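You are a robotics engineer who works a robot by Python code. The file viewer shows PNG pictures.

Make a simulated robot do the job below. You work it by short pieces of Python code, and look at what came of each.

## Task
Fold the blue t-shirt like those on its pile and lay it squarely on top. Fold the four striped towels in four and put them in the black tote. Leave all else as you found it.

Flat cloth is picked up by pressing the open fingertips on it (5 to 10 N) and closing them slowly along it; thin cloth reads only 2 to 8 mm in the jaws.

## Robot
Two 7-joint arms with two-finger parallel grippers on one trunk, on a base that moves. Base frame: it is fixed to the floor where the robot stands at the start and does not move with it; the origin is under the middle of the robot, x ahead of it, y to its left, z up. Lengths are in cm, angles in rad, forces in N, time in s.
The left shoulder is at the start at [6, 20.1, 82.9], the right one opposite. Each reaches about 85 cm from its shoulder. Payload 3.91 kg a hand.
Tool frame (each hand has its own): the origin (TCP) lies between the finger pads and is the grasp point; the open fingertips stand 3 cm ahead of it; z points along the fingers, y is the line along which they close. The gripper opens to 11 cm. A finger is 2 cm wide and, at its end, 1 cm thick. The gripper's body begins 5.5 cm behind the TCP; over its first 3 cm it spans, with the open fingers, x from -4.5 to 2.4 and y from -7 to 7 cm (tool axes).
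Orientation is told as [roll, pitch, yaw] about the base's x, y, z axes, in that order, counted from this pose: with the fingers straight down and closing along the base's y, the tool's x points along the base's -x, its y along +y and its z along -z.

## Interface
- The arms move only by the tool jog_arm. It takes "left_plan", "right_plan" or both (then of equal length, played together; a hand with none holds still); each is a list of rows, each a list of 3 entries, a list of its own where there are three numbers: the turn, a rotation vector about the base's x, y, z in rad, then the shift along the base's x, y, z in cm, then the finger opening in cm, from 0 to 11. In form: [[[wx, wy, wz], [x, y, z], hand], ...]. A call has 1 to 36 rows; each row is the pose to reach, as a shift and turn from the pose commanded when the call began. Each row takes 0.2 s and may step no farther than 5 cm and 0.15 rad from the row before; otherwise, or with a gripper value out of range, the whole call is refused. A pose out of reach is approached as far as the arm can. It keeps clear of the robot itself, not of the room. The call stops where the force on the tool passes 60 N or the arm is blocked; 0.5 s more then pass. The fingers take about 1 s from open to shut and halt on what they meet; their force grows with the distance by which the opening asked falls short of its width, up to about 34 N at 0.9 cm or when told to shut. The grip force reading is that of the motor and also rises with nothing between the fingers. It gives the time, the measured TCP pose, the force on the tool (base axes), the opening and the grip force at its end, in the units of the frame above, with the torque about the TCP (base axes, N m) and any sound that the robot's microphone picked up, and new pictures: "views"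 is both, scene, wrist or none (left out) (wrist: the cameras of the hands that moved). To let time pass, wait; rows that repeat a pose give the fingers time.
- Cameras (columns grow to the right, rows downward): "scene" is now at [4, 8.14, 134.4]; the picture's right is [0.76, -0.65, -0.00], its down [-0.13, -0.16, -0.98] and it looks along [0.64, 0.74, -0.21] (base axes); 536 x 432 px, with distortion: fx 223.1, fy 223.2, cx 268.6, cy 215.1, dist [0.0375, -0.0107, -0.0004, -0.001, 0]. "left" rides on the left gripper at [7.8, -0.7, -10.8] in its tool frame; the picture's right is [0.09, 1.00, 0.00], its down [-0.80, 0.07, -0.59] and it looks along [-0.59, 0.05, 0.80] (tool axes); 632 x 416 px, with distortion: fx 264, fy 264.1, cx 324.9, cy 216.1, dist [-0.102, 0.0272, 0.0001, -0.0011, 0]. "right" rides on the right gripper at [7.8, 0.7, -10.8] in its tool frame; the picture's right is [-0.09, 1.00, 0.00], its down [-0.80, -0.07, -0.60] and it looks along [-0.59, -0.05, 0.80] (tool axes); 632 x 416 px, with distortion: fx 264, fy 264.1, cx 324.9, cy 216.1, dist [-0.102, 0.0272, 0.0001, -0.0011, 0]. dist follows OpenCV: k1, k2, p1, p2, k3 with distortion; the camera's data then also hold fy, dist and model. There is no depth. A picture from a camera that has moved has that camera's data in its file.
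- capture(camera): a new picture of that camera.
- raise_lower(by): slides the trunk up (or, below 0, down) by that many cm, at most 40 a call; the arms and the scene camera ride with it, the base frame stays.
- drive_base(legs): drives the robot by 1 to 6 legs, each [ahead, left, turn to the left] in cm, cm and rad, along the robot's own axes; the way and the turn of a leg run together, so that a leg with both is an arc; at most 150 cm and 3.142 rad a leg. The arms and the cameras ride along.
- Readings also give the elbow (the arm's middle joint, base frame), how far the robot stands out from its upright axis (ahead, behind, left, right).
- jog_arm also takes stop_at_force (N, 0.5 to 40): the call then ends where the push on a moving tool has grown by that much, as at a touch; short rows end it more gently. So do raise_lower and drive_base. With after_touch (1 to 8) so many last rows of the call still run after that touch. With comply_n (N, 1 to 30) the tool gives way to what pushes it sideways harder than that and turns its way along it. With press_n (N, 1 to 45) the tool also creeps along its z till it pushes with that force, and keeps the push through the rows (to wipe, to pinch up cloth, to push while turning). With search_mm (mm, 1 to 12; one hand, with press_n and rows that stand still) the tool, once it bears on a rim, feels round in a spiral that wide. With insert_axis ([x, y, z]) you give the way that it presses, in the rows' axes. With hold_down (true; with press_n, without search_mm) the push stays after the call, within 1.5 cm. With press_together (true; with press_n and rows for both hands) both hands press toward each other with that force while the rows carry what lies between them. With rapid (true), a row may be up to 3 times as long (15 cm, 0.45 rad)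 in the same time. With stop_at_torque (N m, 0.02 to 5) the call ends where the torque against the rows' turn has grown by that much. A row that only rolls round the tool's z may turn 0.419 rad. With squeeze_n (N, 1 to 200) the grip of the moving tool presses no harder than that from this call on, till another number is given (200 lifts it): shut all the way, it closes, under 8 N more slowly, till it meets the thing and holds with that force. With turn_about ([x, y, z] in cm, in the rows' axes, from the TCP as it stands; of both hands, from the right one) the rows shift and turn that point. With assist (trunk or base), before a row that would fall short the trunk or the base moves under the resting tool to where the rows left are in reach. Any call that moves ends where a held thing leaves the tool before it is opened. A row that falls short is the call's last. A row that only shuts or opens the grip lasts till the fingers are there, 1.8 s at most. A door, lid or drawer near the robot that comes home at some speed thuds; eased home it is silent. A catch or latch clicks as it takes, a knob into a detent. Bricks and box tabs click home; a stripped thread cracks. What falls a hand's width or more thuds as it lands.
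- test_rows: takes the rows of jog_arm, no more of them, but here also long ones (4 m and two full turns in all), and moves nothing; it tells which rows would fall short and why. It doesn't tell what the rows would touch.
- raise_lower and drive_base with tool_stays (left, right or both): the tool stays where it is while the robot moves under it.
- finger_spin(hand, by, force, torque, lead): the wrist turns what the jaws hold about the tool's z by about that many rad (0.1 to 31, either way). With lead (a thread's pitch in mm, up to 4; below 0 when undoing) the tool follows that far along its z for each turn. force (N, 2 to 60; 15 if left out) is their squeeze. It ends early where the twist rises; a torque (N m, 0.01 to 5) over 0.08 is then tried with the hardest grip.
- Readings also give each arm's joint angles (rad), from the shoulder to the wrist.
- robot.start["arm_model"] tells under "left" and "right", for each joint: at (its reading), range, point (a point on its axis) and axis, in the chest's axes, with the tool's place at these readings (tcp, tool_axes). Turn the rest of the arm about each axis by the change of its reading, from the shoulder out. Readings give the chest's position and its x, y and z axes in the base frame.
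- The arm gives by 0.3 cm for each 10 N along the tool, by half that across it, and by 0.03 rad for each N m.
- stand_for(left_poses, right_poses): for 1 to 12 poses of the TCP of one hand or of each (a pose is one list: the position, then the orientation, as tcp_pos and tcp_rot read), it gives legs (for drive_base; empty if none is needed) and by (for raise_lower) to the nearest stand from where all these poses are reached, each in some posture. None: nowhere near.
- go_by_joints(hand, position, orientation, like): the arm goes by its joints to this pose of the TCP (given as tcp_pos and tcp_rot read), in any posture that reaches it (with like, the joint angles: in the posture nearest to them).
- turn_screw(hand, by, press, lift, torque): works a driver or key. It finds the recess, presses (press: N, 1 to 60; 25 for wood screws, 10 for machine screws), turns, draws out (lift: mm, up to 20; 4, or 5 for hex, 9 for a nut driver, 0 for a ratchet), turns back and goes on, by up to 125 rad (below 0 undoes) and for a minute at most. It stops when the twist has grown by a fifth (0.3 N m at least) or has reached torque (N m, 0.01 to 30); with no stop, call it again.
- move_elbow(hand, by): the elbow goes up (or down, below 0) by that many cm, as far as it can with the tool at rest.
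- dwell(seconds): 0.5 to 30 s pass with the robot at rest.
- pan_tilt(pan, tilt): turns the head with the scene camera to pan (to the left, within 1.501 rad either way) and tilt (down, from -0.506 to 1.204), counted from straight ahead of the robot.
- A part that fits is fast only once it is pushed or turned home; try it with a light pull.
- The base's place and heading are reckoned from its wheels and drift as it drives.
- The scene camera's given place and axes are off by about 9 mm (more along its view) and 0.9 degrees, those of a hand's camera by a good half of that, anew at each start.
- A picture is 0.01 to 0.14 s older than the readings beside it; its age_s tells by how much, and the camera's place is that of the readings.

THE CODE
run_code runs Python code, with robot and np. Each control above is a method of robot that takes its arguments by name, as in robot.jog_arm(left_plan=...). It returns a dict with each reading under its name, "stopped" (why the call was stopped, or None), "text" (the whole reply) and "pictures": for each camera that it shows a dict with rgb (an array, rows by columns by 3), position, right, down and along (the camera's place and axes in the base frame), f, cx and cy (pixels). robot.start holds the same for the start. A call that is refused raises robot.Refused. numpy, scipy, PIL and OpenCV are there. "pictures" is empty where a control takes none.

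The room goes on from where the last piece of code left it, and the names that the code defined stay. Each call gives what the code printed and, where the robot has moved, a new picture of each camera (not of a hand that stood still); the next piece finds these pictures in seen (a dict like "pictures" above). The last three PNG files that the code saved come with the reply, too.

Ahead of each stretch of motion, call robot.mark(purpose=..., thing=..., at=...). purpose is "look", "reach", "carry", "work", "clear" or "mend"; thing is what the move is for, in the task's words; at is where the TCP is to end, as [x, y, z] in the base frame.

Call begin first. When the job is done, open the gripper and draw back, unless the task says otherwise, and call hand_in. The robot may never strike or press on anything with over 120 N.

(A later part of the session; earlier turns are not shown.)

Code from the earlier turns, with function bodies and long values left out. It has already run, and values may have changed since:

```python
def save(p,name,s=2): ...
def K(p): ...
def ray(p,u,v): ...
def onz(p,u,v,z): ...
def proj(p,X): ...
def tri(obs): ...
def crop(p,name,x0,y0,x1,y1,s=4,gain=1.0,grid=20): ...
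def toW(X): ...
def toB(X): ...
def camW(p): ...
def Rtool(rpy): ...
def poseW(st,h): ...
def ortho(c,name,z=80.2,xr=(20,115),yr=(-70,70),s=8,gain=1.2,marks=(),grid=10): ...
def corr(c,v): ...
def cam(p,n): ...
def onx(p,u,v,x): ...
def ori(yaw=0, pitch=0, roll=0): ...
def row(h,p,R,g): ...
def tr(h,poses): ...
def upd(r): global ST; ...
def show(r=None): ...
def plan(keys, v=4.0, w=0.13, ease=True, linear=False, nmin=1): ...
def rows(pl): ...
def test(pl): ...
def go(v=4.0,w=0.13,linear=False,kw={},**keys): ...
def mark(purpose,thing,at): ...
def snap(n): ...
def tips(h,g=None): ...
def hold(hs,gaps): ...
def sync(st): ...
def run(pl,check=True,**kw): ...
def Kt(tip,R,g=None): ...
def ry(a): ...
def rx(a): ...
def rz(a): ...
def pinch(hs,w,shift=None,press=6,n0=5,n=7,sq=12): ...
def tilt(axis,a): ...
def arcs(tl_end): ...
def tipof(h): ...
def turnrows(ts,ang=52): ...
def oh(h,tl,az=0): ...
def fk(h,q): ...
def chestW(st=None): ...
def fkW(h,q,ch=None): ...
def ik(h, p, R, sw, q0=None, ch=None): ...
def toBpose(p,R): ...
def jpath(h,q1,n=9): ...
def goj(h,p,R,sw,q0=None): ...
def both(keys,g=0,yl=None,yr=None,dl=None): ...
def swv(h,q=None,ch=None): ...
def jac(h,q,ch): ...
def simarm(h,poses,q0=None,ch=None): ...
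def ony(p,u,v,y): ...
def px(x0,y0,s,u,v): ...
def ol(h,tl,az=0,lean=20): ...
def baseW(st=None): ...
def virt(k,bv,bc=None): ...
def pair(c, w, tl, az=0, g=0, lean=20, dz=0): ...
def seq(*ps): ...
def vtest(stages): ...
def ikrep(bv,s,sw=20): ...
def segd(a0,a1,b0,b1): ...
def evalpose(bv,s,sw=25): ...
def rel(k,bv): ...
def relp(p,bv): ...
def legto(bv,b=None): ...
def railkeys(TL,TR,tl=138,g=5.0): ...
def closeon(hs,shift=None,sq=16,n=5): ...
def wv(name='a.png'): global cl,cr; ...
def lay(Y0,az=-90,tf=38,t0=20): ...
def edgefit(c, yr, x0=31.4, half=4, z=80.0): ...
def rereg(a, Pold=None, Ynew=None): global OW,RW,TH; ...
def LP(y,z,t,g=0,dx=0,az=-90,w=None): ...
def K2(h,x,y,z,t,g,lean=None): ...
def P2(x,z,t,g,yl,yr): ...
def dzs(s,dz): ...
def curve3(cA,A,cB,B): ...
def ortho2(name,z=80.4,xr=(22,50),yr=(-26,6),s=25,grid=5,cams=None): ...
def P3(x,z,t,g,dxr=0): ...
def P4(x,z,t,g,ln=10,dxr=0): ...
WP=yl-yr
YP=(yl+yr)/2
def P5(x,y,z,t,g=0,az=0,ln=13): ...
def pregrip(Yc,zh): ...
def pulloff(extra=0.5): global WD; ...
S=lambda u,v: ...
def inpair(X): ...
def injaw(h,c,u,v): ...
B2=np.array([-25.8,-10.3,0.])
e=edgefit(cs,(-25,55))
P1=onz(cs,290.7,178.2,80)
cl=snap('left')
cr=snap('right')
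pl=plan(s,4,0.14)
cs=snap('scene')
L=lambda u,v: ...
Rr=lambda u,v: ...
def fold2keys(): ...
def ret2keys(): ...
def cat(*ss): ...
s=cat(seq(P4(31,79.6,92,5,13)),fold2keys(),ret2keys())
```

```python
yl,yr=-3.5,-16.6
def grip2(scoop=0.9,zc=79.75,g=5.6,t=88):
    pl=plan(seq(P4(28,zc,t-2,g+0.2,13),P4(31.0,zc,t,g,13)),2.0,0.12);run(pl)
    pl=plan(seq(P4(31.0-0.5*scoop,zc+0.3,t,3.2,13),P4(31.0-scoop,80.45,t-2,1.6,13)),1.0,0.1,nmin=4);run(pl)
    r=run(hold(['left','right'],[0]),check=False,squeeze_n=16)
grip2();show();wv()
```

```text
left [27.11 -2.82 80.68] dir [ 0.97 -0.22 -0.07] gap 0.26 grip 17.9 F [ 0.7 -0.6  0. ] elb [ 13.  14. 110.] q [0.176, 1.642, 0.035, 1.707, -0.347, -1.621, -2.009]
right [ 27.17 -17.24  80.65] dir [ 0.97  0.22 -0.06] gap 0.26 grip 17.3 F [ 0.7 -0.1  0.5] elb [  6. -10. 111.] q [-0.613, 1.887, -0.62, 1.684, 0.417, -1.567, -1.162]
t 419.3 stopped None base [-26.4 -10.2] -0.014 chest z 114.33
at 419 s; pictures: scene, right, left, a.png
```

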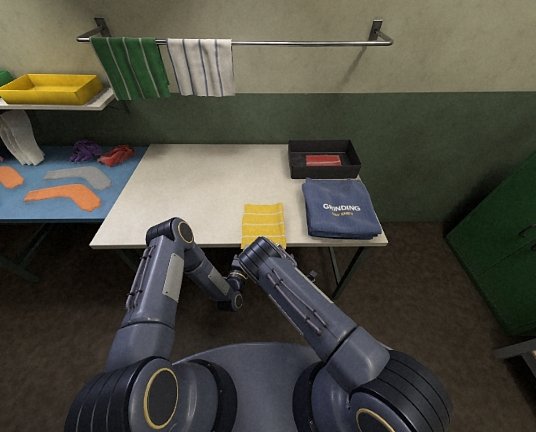

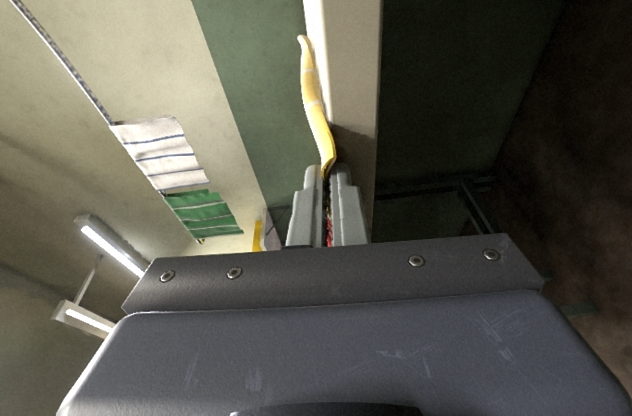

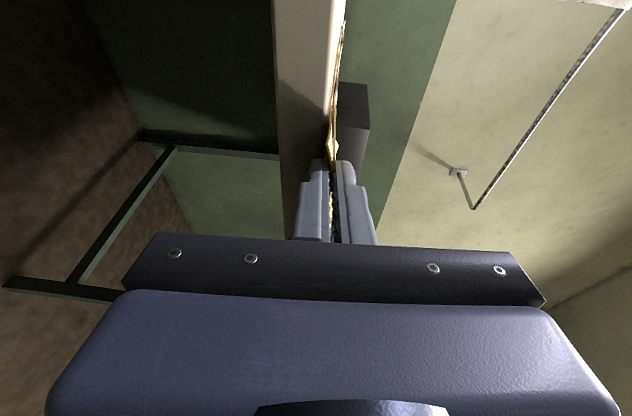

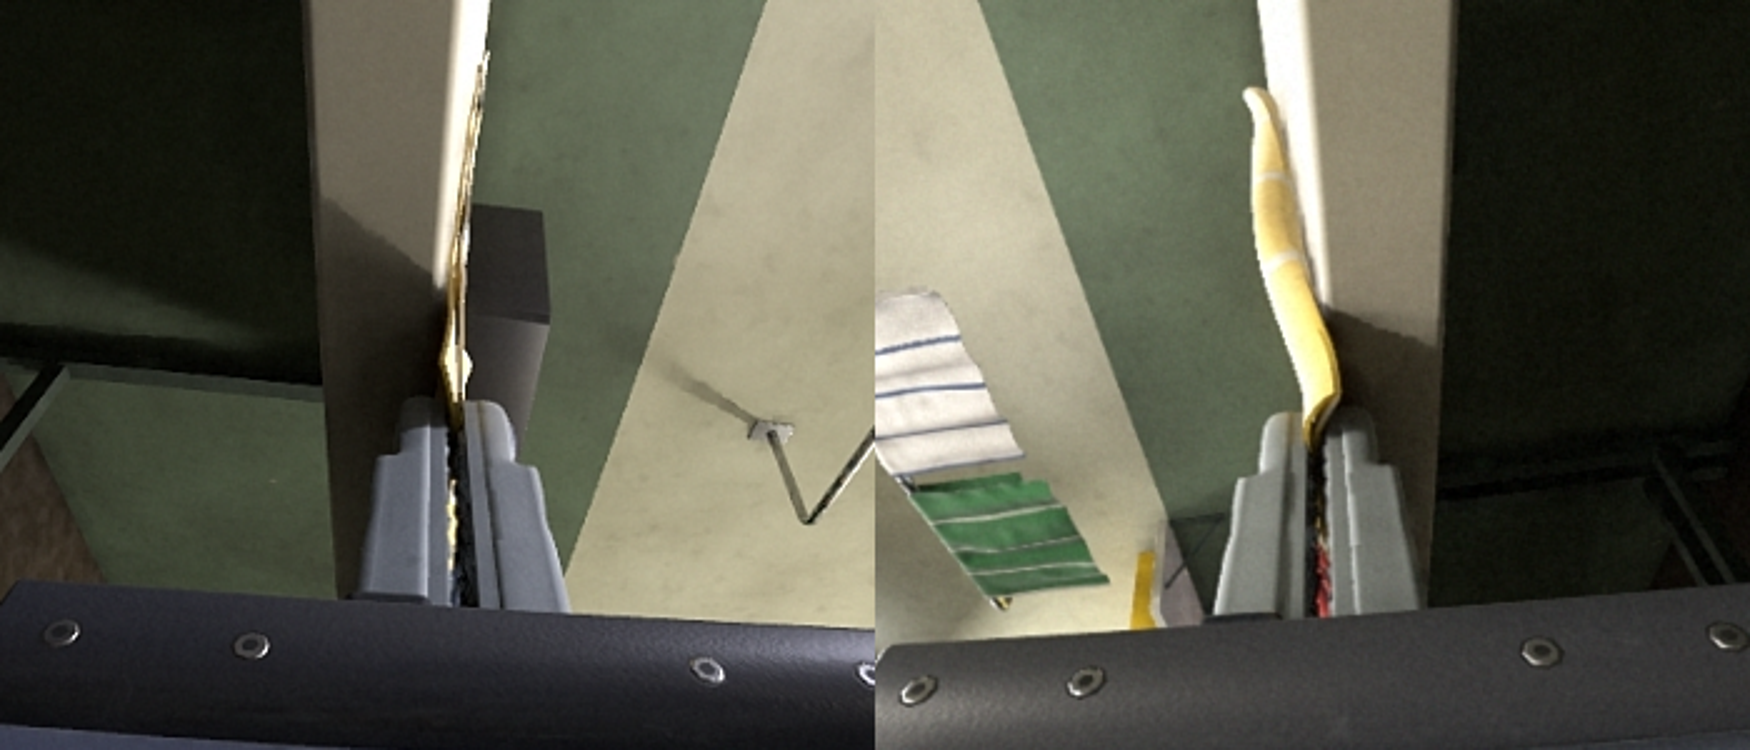

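```python
mark('work','yellow striped towel',[48,-10,90.7])
def fold2keys(Lc,xe):
    d=Lc-23.0
    return seq(P4(29.3,84,70,0,13),P4(26.5,93,45,0,13),P4(23.3,103.3+d,18,0,13),P4(26,100.5+d,14,0,13),P4(33,96.5+d,15,0,13),P4(41,91.5+0.5*d,18,0,13),P4(xe,87.8,24,0,13))
pl=plan(fold2keys(23.9,49.4),3.0,0.13);print(len(pl['left']),test(pl));run(pl);show();wv()
cs=snap('scene');ortho2('o.png',xr=(22,52),cams=(cs,cl,cr),s=20,z=80.2)
```

```text
22 every row is in reach
left [48.24 -2.75 90.43] dir [ 0.4  -0.22 -0.89] gap 0.26 grip 17.2 F [ 0.3 -0.3  0. ] elb [ 11.  -1. 122.] q [-0.365, 1.473, -0.906, 0.75, 0.988, 0.787, -1.92]
right [ 48.35 -17.14  90.51] dir [ 0.4   0.23 -0.89] gap 0.29 grip 17.7 F [0.  0.1 0.1] elb [ 13. -31. 121.] q [-0.065, 1.384, 0.157, 0.681, -0.408, 0.712, -1.381]
t 425.3 stopped None base [-26.4 -10.2] -0.014 chest z 114.34
at 425 s; pictures: scene, right, left, a.png, o.png
```

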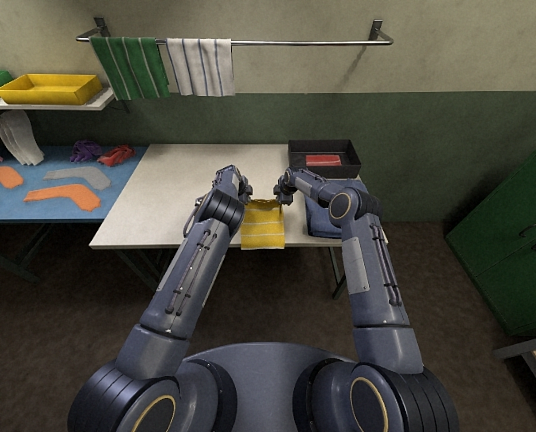

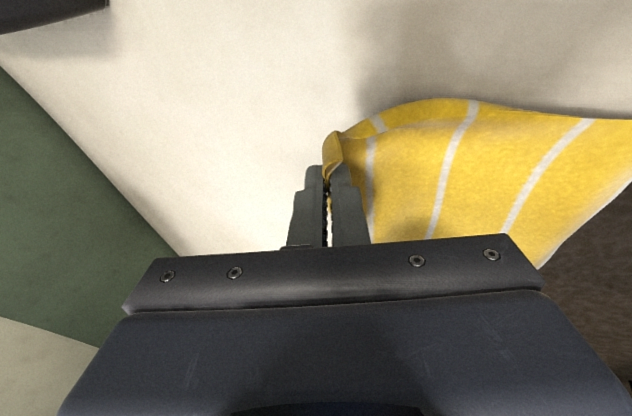

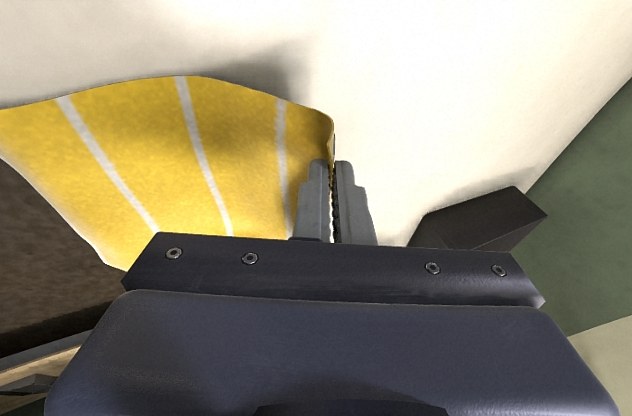

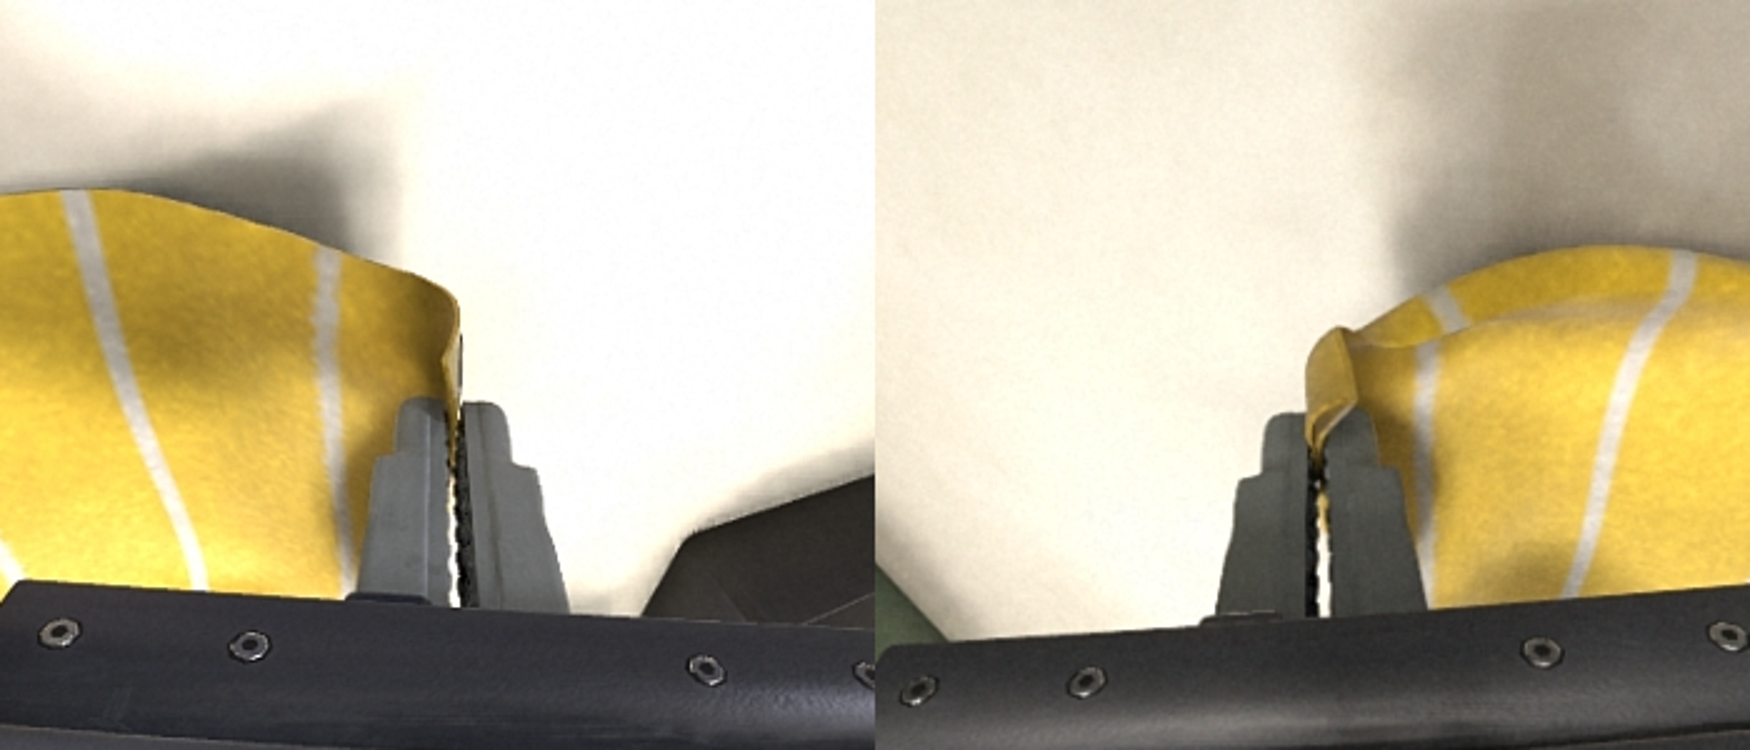

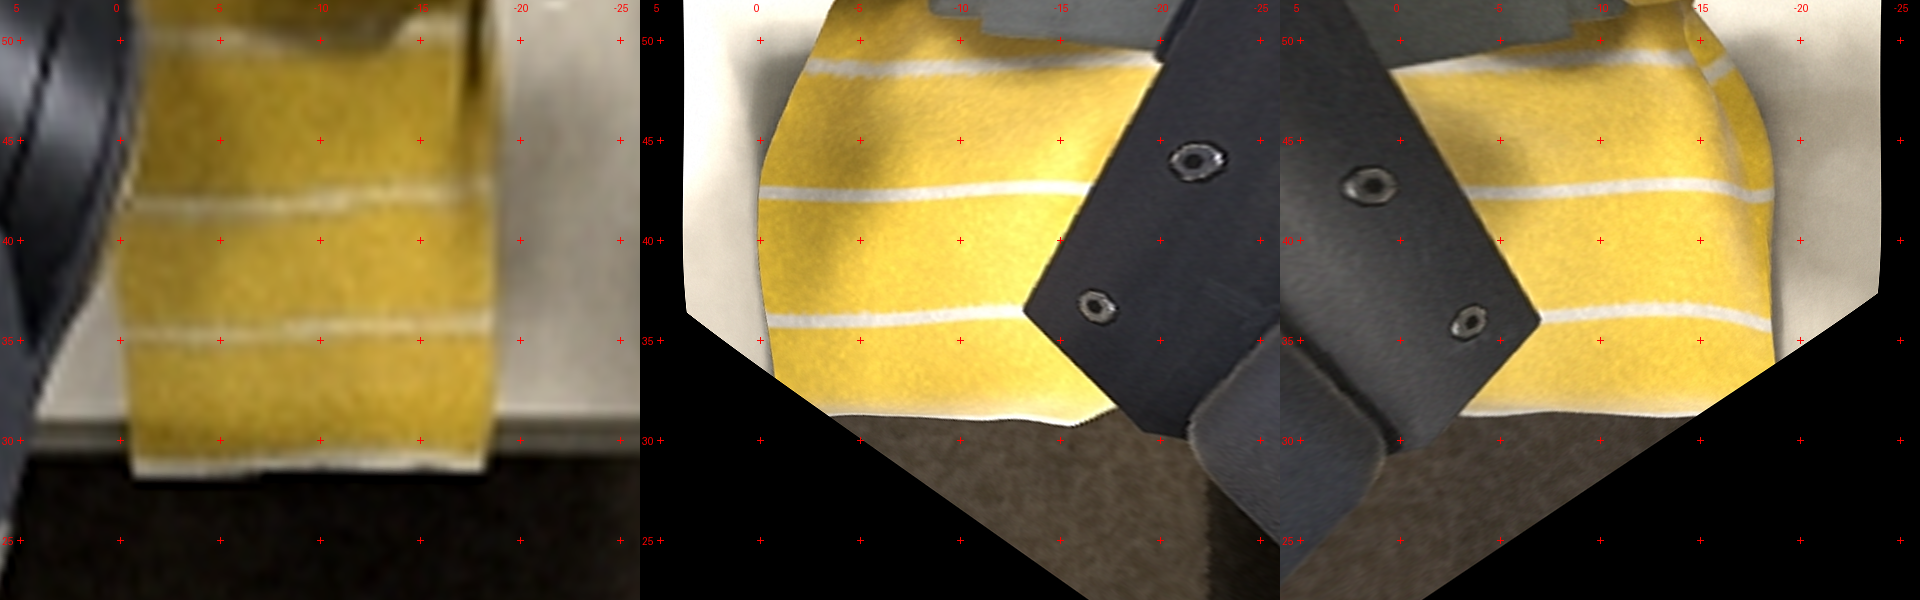

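```python
mark('work','yellow striped towel',[27.9,-10,83])
def ret2(xt):
    return seq(P4(44,90.5,35,0,13),P4(37.4,88.3,50,0,13),P4(xt+2.3,84.6,64,0,13),P4(xt,82.3,75,0,13))
pl=plan(ret2(30.7),2.0,0.12);print(len(pl['left']),test(pl));run(pl);show();wv()
cs=snap('scene');ortho2('o.png',xr=(22,52),cams=(cs,),s=25,z=80.8)
```

```text
14 every row is in reach
left [27.89 -2.83 83.02] dir [ 0.94 -0.23 -0.25] gap 0.26 grip 17.2 F [ 0.5 -0.5  0.1] elb [ 11.  24. 110.] q [0.445, 1.539, 0.365, 1.84, -0.38, -1.307, -2.313]
right [ 27.85 -17.31  82.99] dir [ 0.94  0.22 -0.25] gap 0.26 grip 16.9 F [ 0.4 -0.3  0.6] elb [  9. -14. 118.] q [-0.531, 1.63, -0.527, 1.822, 0.178, -1.4, -1.262]
t 429.9 stopped None base [-26.4 -10.3] -0.014 chest z 114.41
at 430 s; pictures: scene, right, left, a.png, o.png
```

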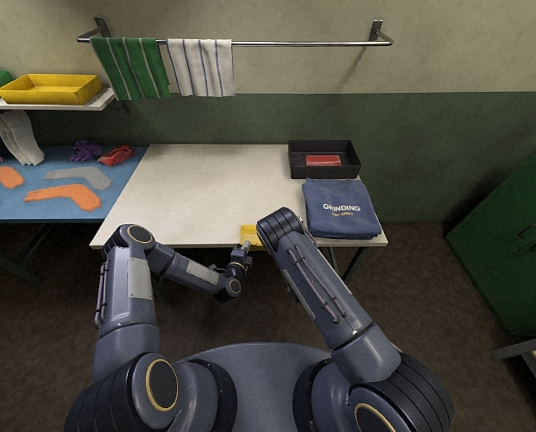

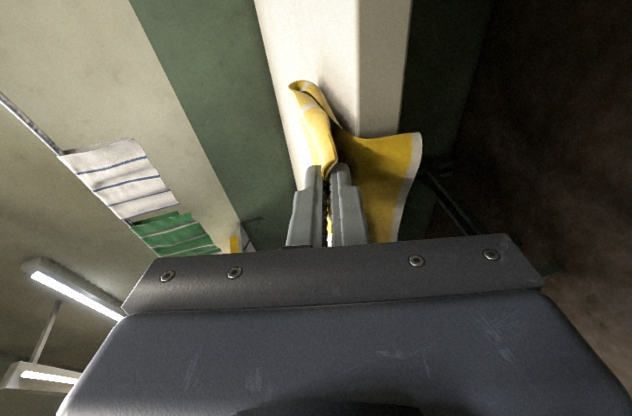

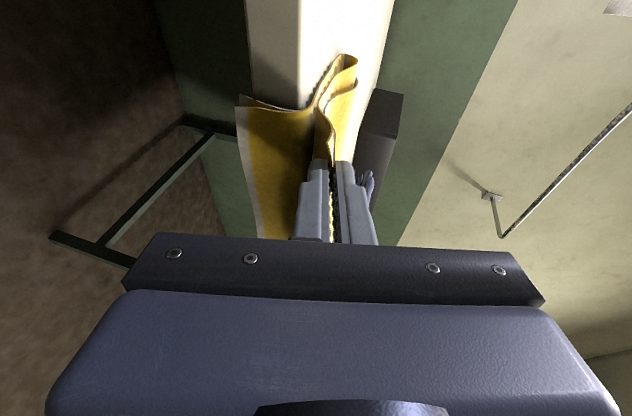

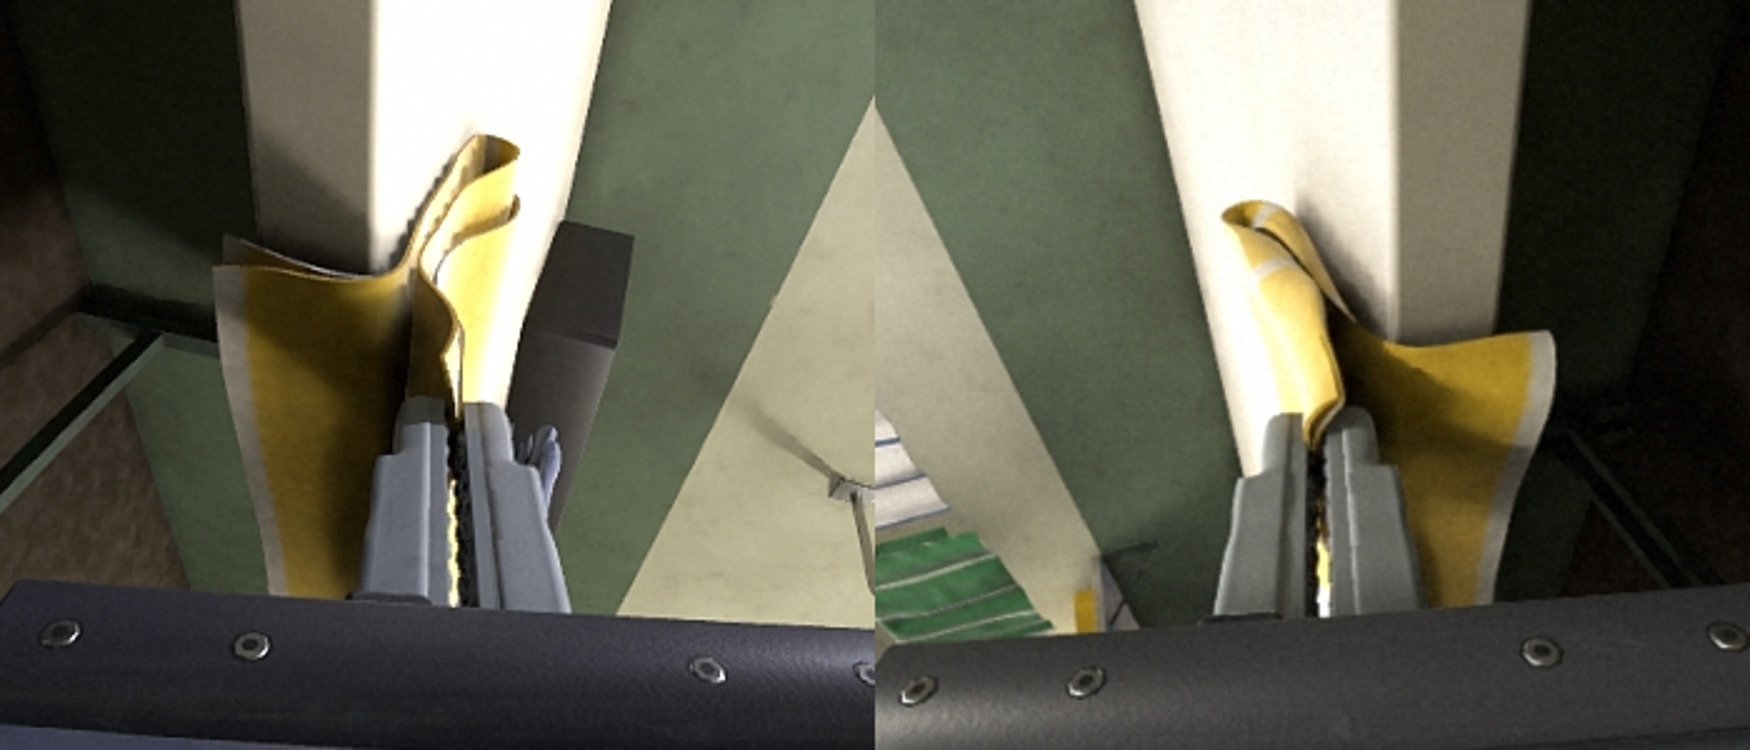

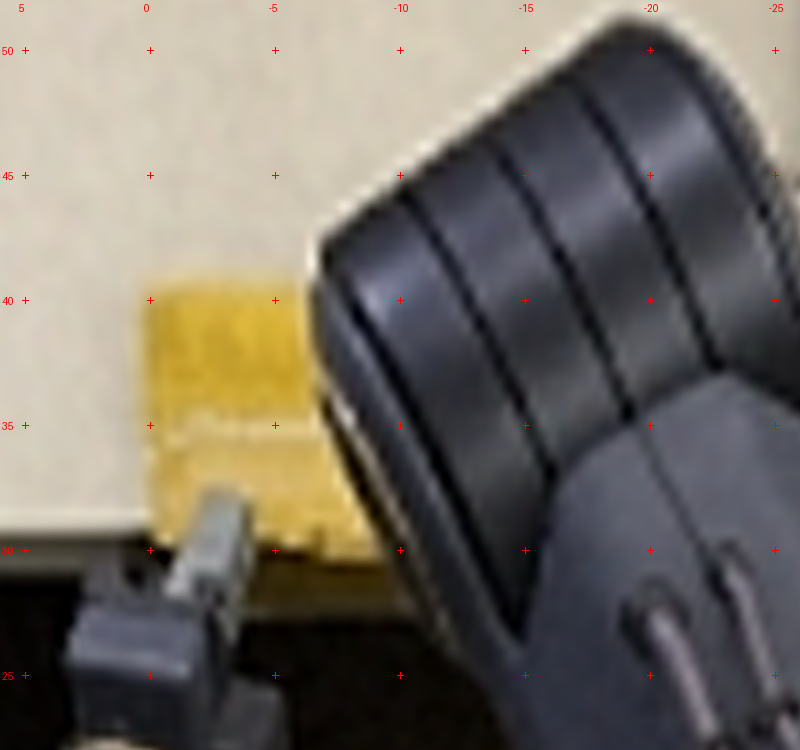

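```python
mark('mend','yellow striped towel',[48.9,-10,90.2])
s=seq(P4(33.5,85,64,0,13),P4(37.6,88.2,52,0,13),P4(44,89.8,38,0,13),P4(50.5,87.6,30,0,13))
pl=plan(s,2.2,0.12);print(len(pl['left']),test(pl));run(pl);show()
cs=snap('scene');cl=snap('left');cr=snap('right');ortho2('o.png',xr=(22,52),cams=(cs,cl,cr),s=20,z=80.2)
```

```text
13 every row is in reach
left [49.06 -2.85 90.15] dir [ 0.49 -0.22 -0.84] gap 0.26 grip 17.4 F [ 0.2 -0.5 -0.1] elb [ 11.   1. 123.] q [-0.339, 1.421, -0.726, 0.824, 0.878, 0.59, -1.991]
right [ 49.04 -17.36  90.13] dir [ 0.49  0.23 -0.84] gap 0.26 grip 17.5 F [0.1 0.1 0.1] elb [ 12. -32. 121.] q [-0.031, 1.363, 0.211, 0.778, -0.571, 0.548, -1.295]
t 433.7 stopped None base [-26.4 -10.3] -0.014 chest z 114.28
at 434 s; pictures: scene, right, left, o.png
```

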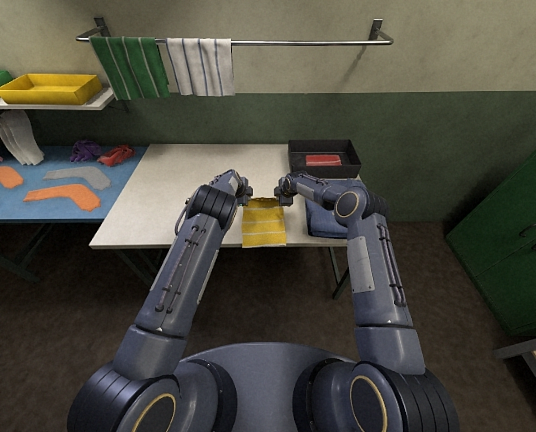

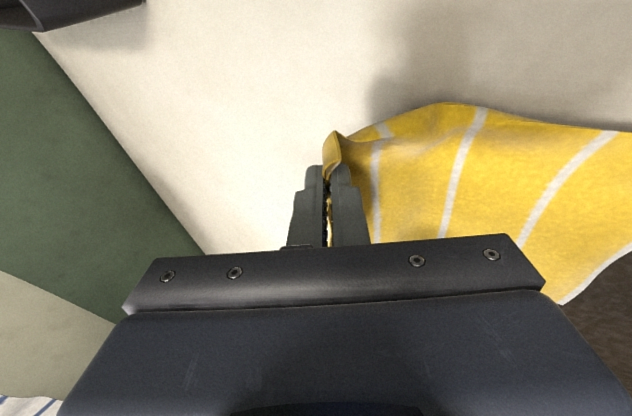

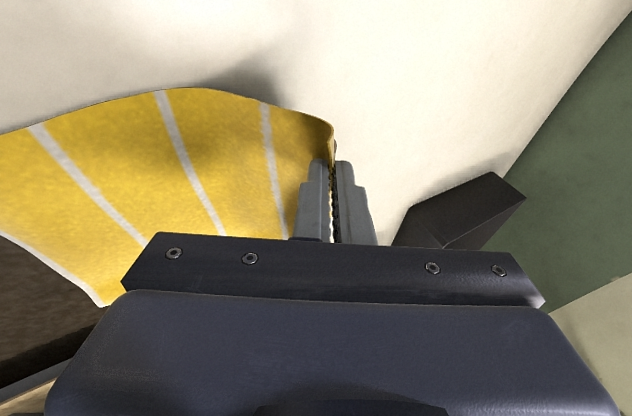

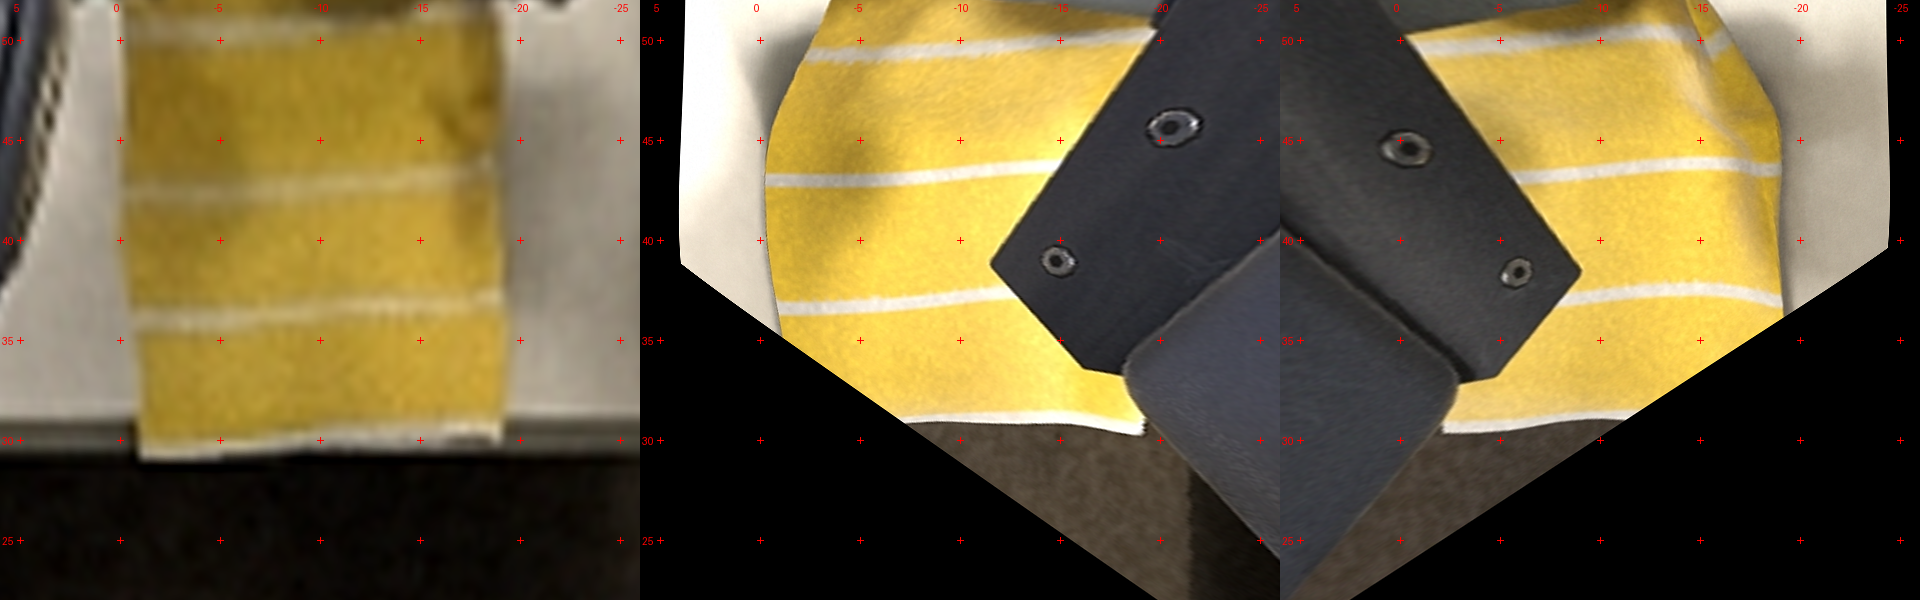

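```python
mark('work','yellow striped towel',[28.6,-10,83])
pl=plan(seq(P4(51.1,87.6,31,0,13,-0.6)),1.0,0.12);run(pl)
def ret2(xt):
    return seq(P4(44.5,89.6,38,0,13),P4(38,87.4,52,0,13),P4(xt+2.4,84.3,65,0,13),P4(xt,82.3,75,0,13))
pl=plan(ret2(31.5),1.5,0.1);print(len(pl['left']),test(pl));run(pl);show();wv()
cs=snap('scene');ortho2('o.png',xr=(22,52),cams=(cs,),s=25,z=80.8)
```

```text
18 every row is in reach
left [28.66 -2.76 83.09] dir [ 0.94 -0.23 -0.25] gap 0.26 grip 17.2 F [ 0.5 -0.5  0. ] elb [ 11.  23. 111.] q [0.41, 1.517, 0.34, 1.824, -0.36, -1.293, -2.278]
right [ 28.63 -17.31  83.11] dir [ 0.94  0.22 -0.25] gap 0.26 grip 17.3 F [ 0.7 -0.4  0.2] elb [  8. -12. 118.] q [-0.592, 1.658, -0.593, 1.806, 0.209, -1.358, -1.185]
t 439.7 stopped None base [-26.4 -10.2] -0.014 chest z 114.26
at 440 s; pictures: scene, right, left, a.png, o.png
```

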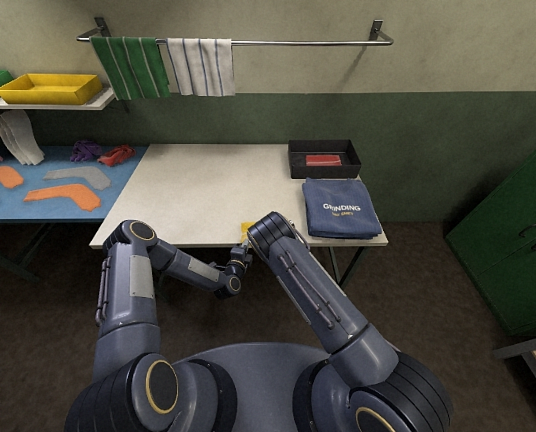

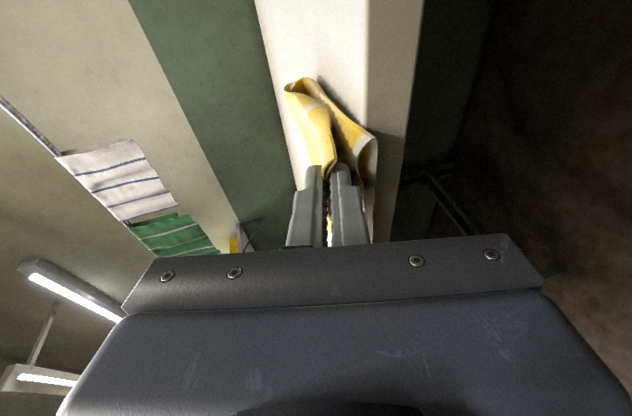

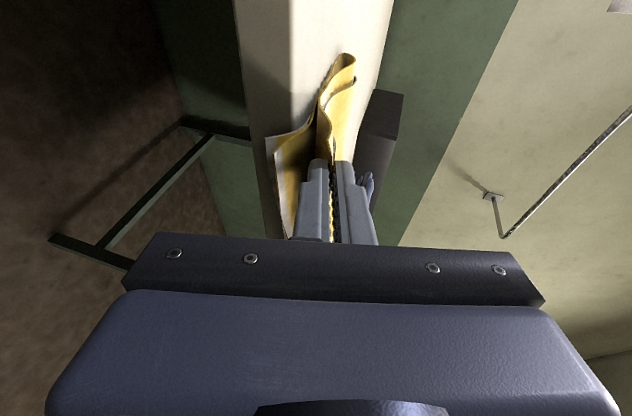

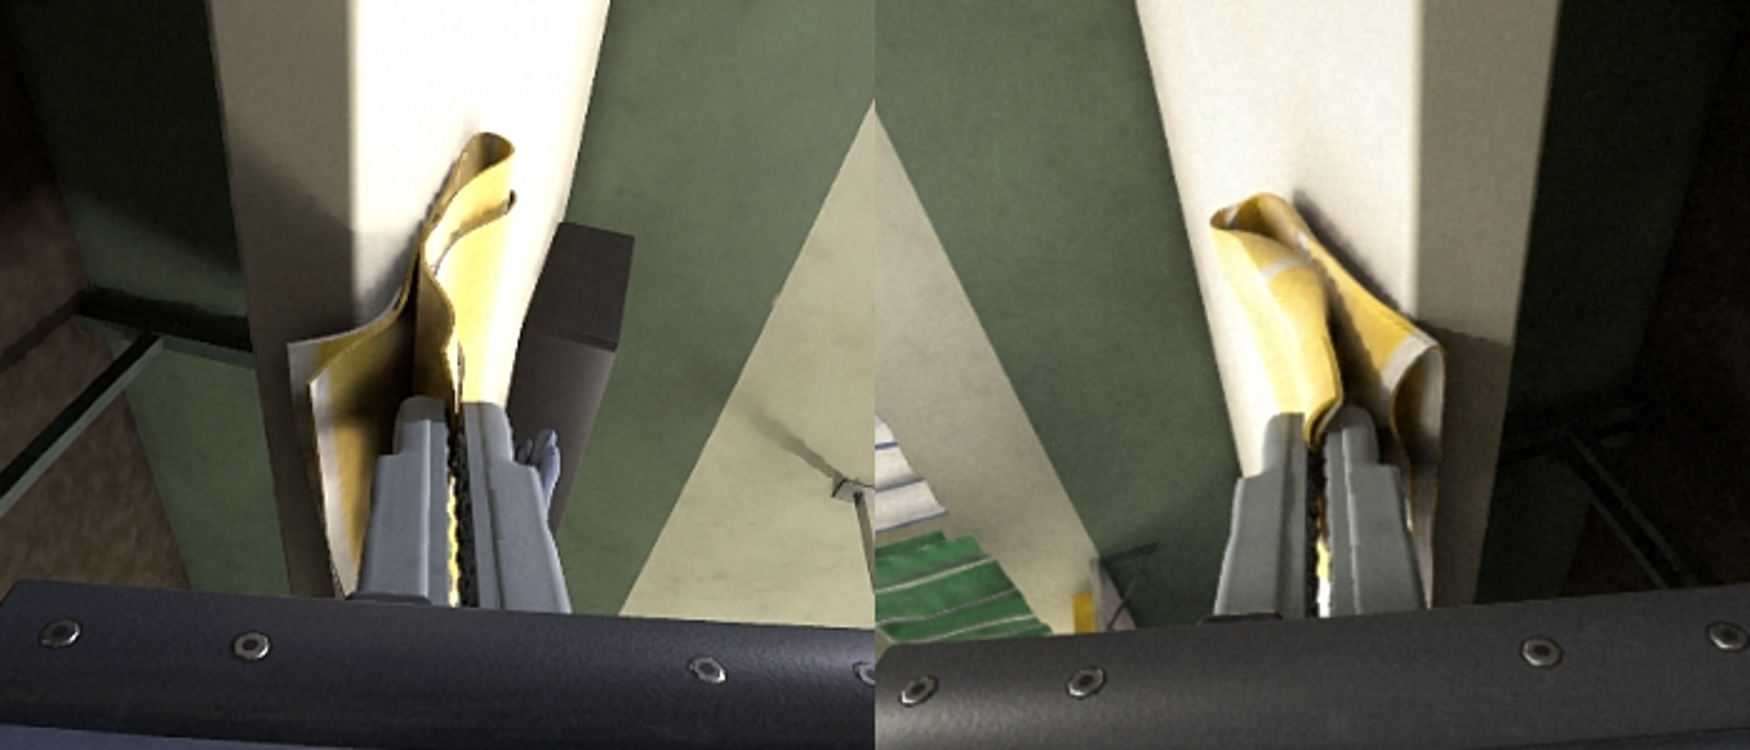

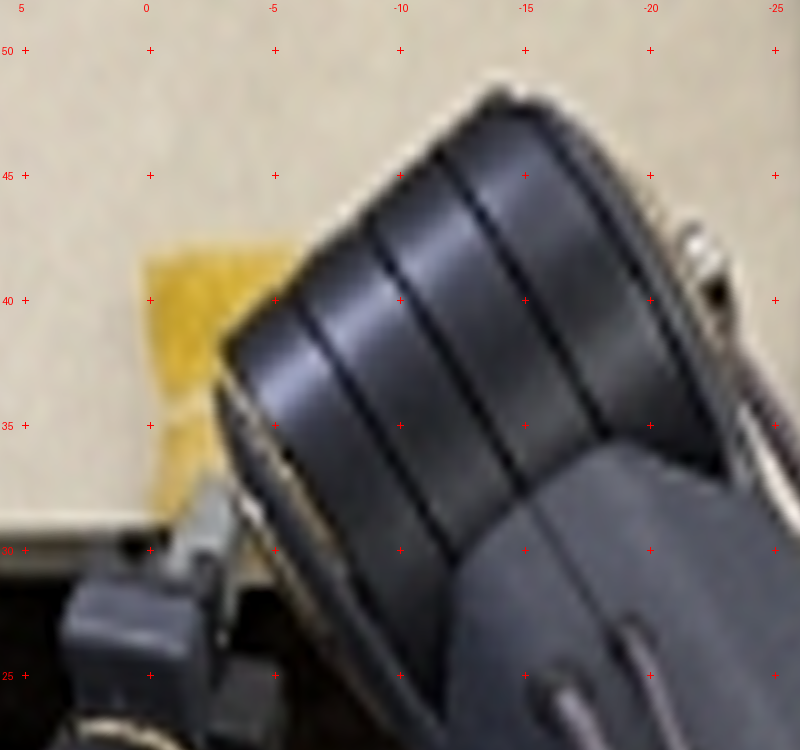

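```python
mark('reach','yellow striped towel',[28.1,-10,81])
def letdown():
    r=run(hold(['left','right'],[1.6]),check=False,squeeze_n=200)
    s=seq(P4(28.8,82.2,75,2.4,13),P4(26.9,81.5,76,4,13),P4(26.4,80.3,79,5.6,13))
    pl=plan(s,1.6,0.12);run(pl)
letdown();show();wv()
cs=snap('scene');ortho2('o.png',xr=(22,52),cams=(cs,),s=25,z=80.8)
```

```text
left [23.57 -2.83 80.82] dir [ 0.96 -0.22 -0.18] gap 5.63 grip 0.1 F [ 0.5 -0.6  0.1] elb [ 11.  22. 107.] q [0.445, 1.644, 0.262, 1.862, -0.489, -1.508, -2.292]
right [ 23.57 -17.32  80.8 ] dir [ 0.96  0.22 -0.18] gap 5.6 grip 0.1 F [ 0.8 -0.4  0.6] elb [  7. -11. 114.] q [-0.586, 1.791, -0.525, 1.847, 0.316, -1.587, -1.203]
t 442.2 stopped None base [-26.4 -10.2] -0.014 chest z 114.31
at 442 s; pictures: scene, right, left, a.png, o.png
```

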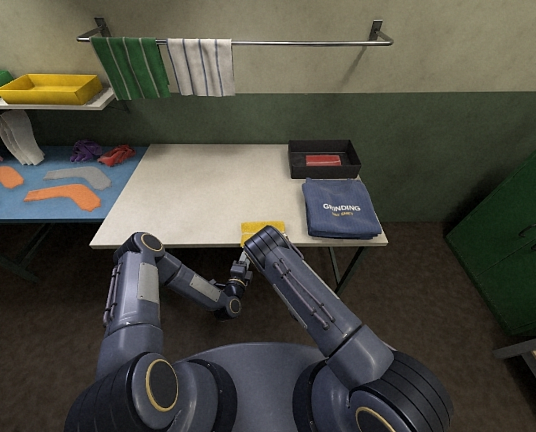

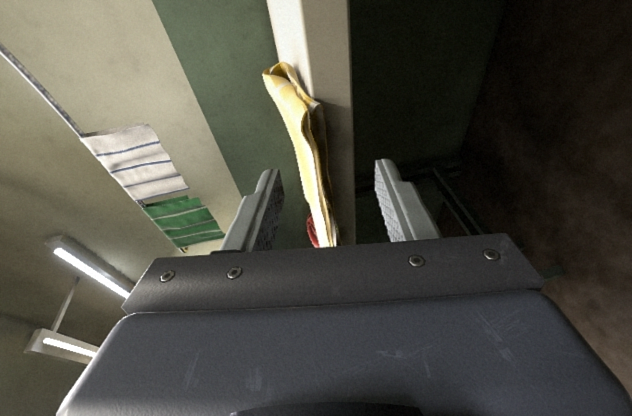

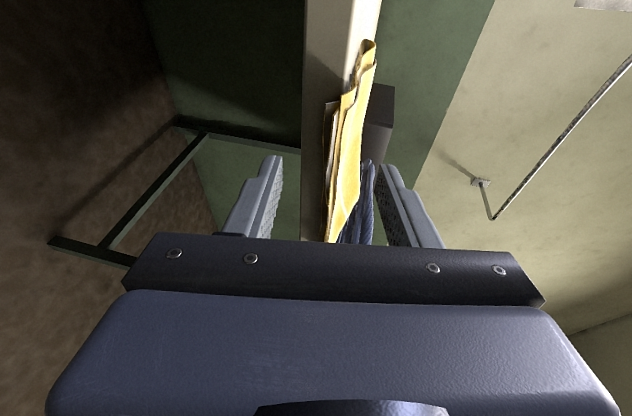

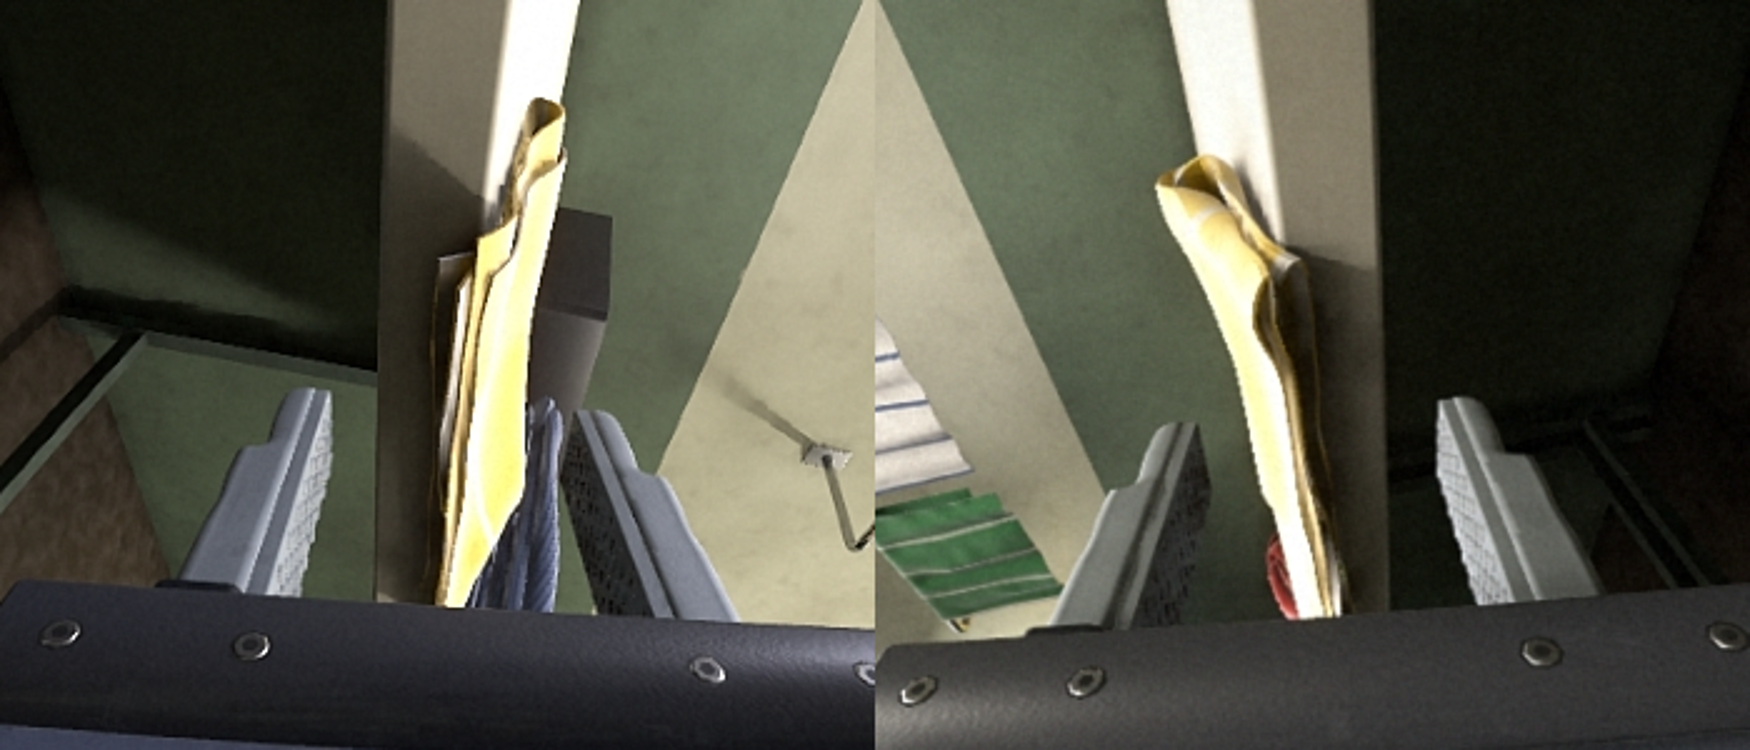

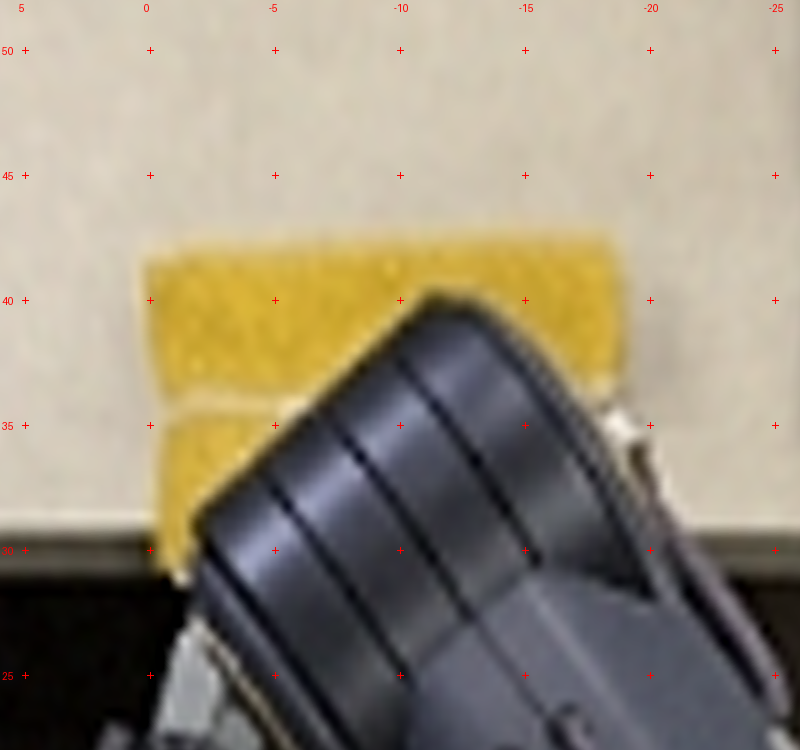

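```python
def grip3():
    pl=plan(seq(P4(31.0,80.4,80,4.2,13)),1.8,0.12);run(pl)
    r=run(hold(['left','right'],[0]),check=False,squeeze_n=16);show()
def lift3():
    global WP,YP
    WP=yl-yr;YP=(yl+yr)/2
    s=seq(P5(31.3,YP,84,68),P5(33,YP,93,45),P5(31.5,YP,104,25))
    pl=plan(s,3.0,0.13);run(pl);show()
yl,yr=-3.5,-16.6
grip3()
mark('carry','yellow striped towel',[82.2,-44.5,88])
lift3();wv()
```

```text
left [28.11 -2.83 80.9 ] dir [ 0.96 -0.23 -0.17] gap 0.43 grip 18.2 F [ 0.6 -0.5  1.6] elb [ 11.  22. 108.] q [0.415, 1.613, 0.288, 1.745, -0.469, -1.386, -2.248]
right [ 28.11 -17.22  80.94] dir [ 0.96  0.22 -0.17] gap 0.43 grip 18.4 F [ 0.9 -0.7  1.4] elb [  8. -12. 114.] q [-0.562, 1.766, -0.578, 1.728, 0.279, -1.468, -1.213]
t 447.0 stopped None base [-26.4 -10.2] -0.014 chest z 114.23
left [ 30.25  -2.88 106.63] dir [ 0.41 -0.22 -0.88] gap 0.43 grip 17.6 F [ 0.6 -0.1  0.1] elb [ -4.  -3. 142.] q [-0.927, 0.885, -1.042, 1.672, 0.939, 0.665, -2.121]
right [ 30.27 -17.41 106.63] dir [ 0.42  0.22 -0.88] gap 0.41 grip 17.6 F [0.2 0.2 0.1] elb [ -1. -35. 142.] q [-0.244, 0.635, 0.051, 1.651, -0.478, 0.511, -1.051]
t 450.9 stopped None base [-26.4 -10.3] -0.014 chest z 114.32
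at 451 s; pictures: scene, right, left, a.png
```

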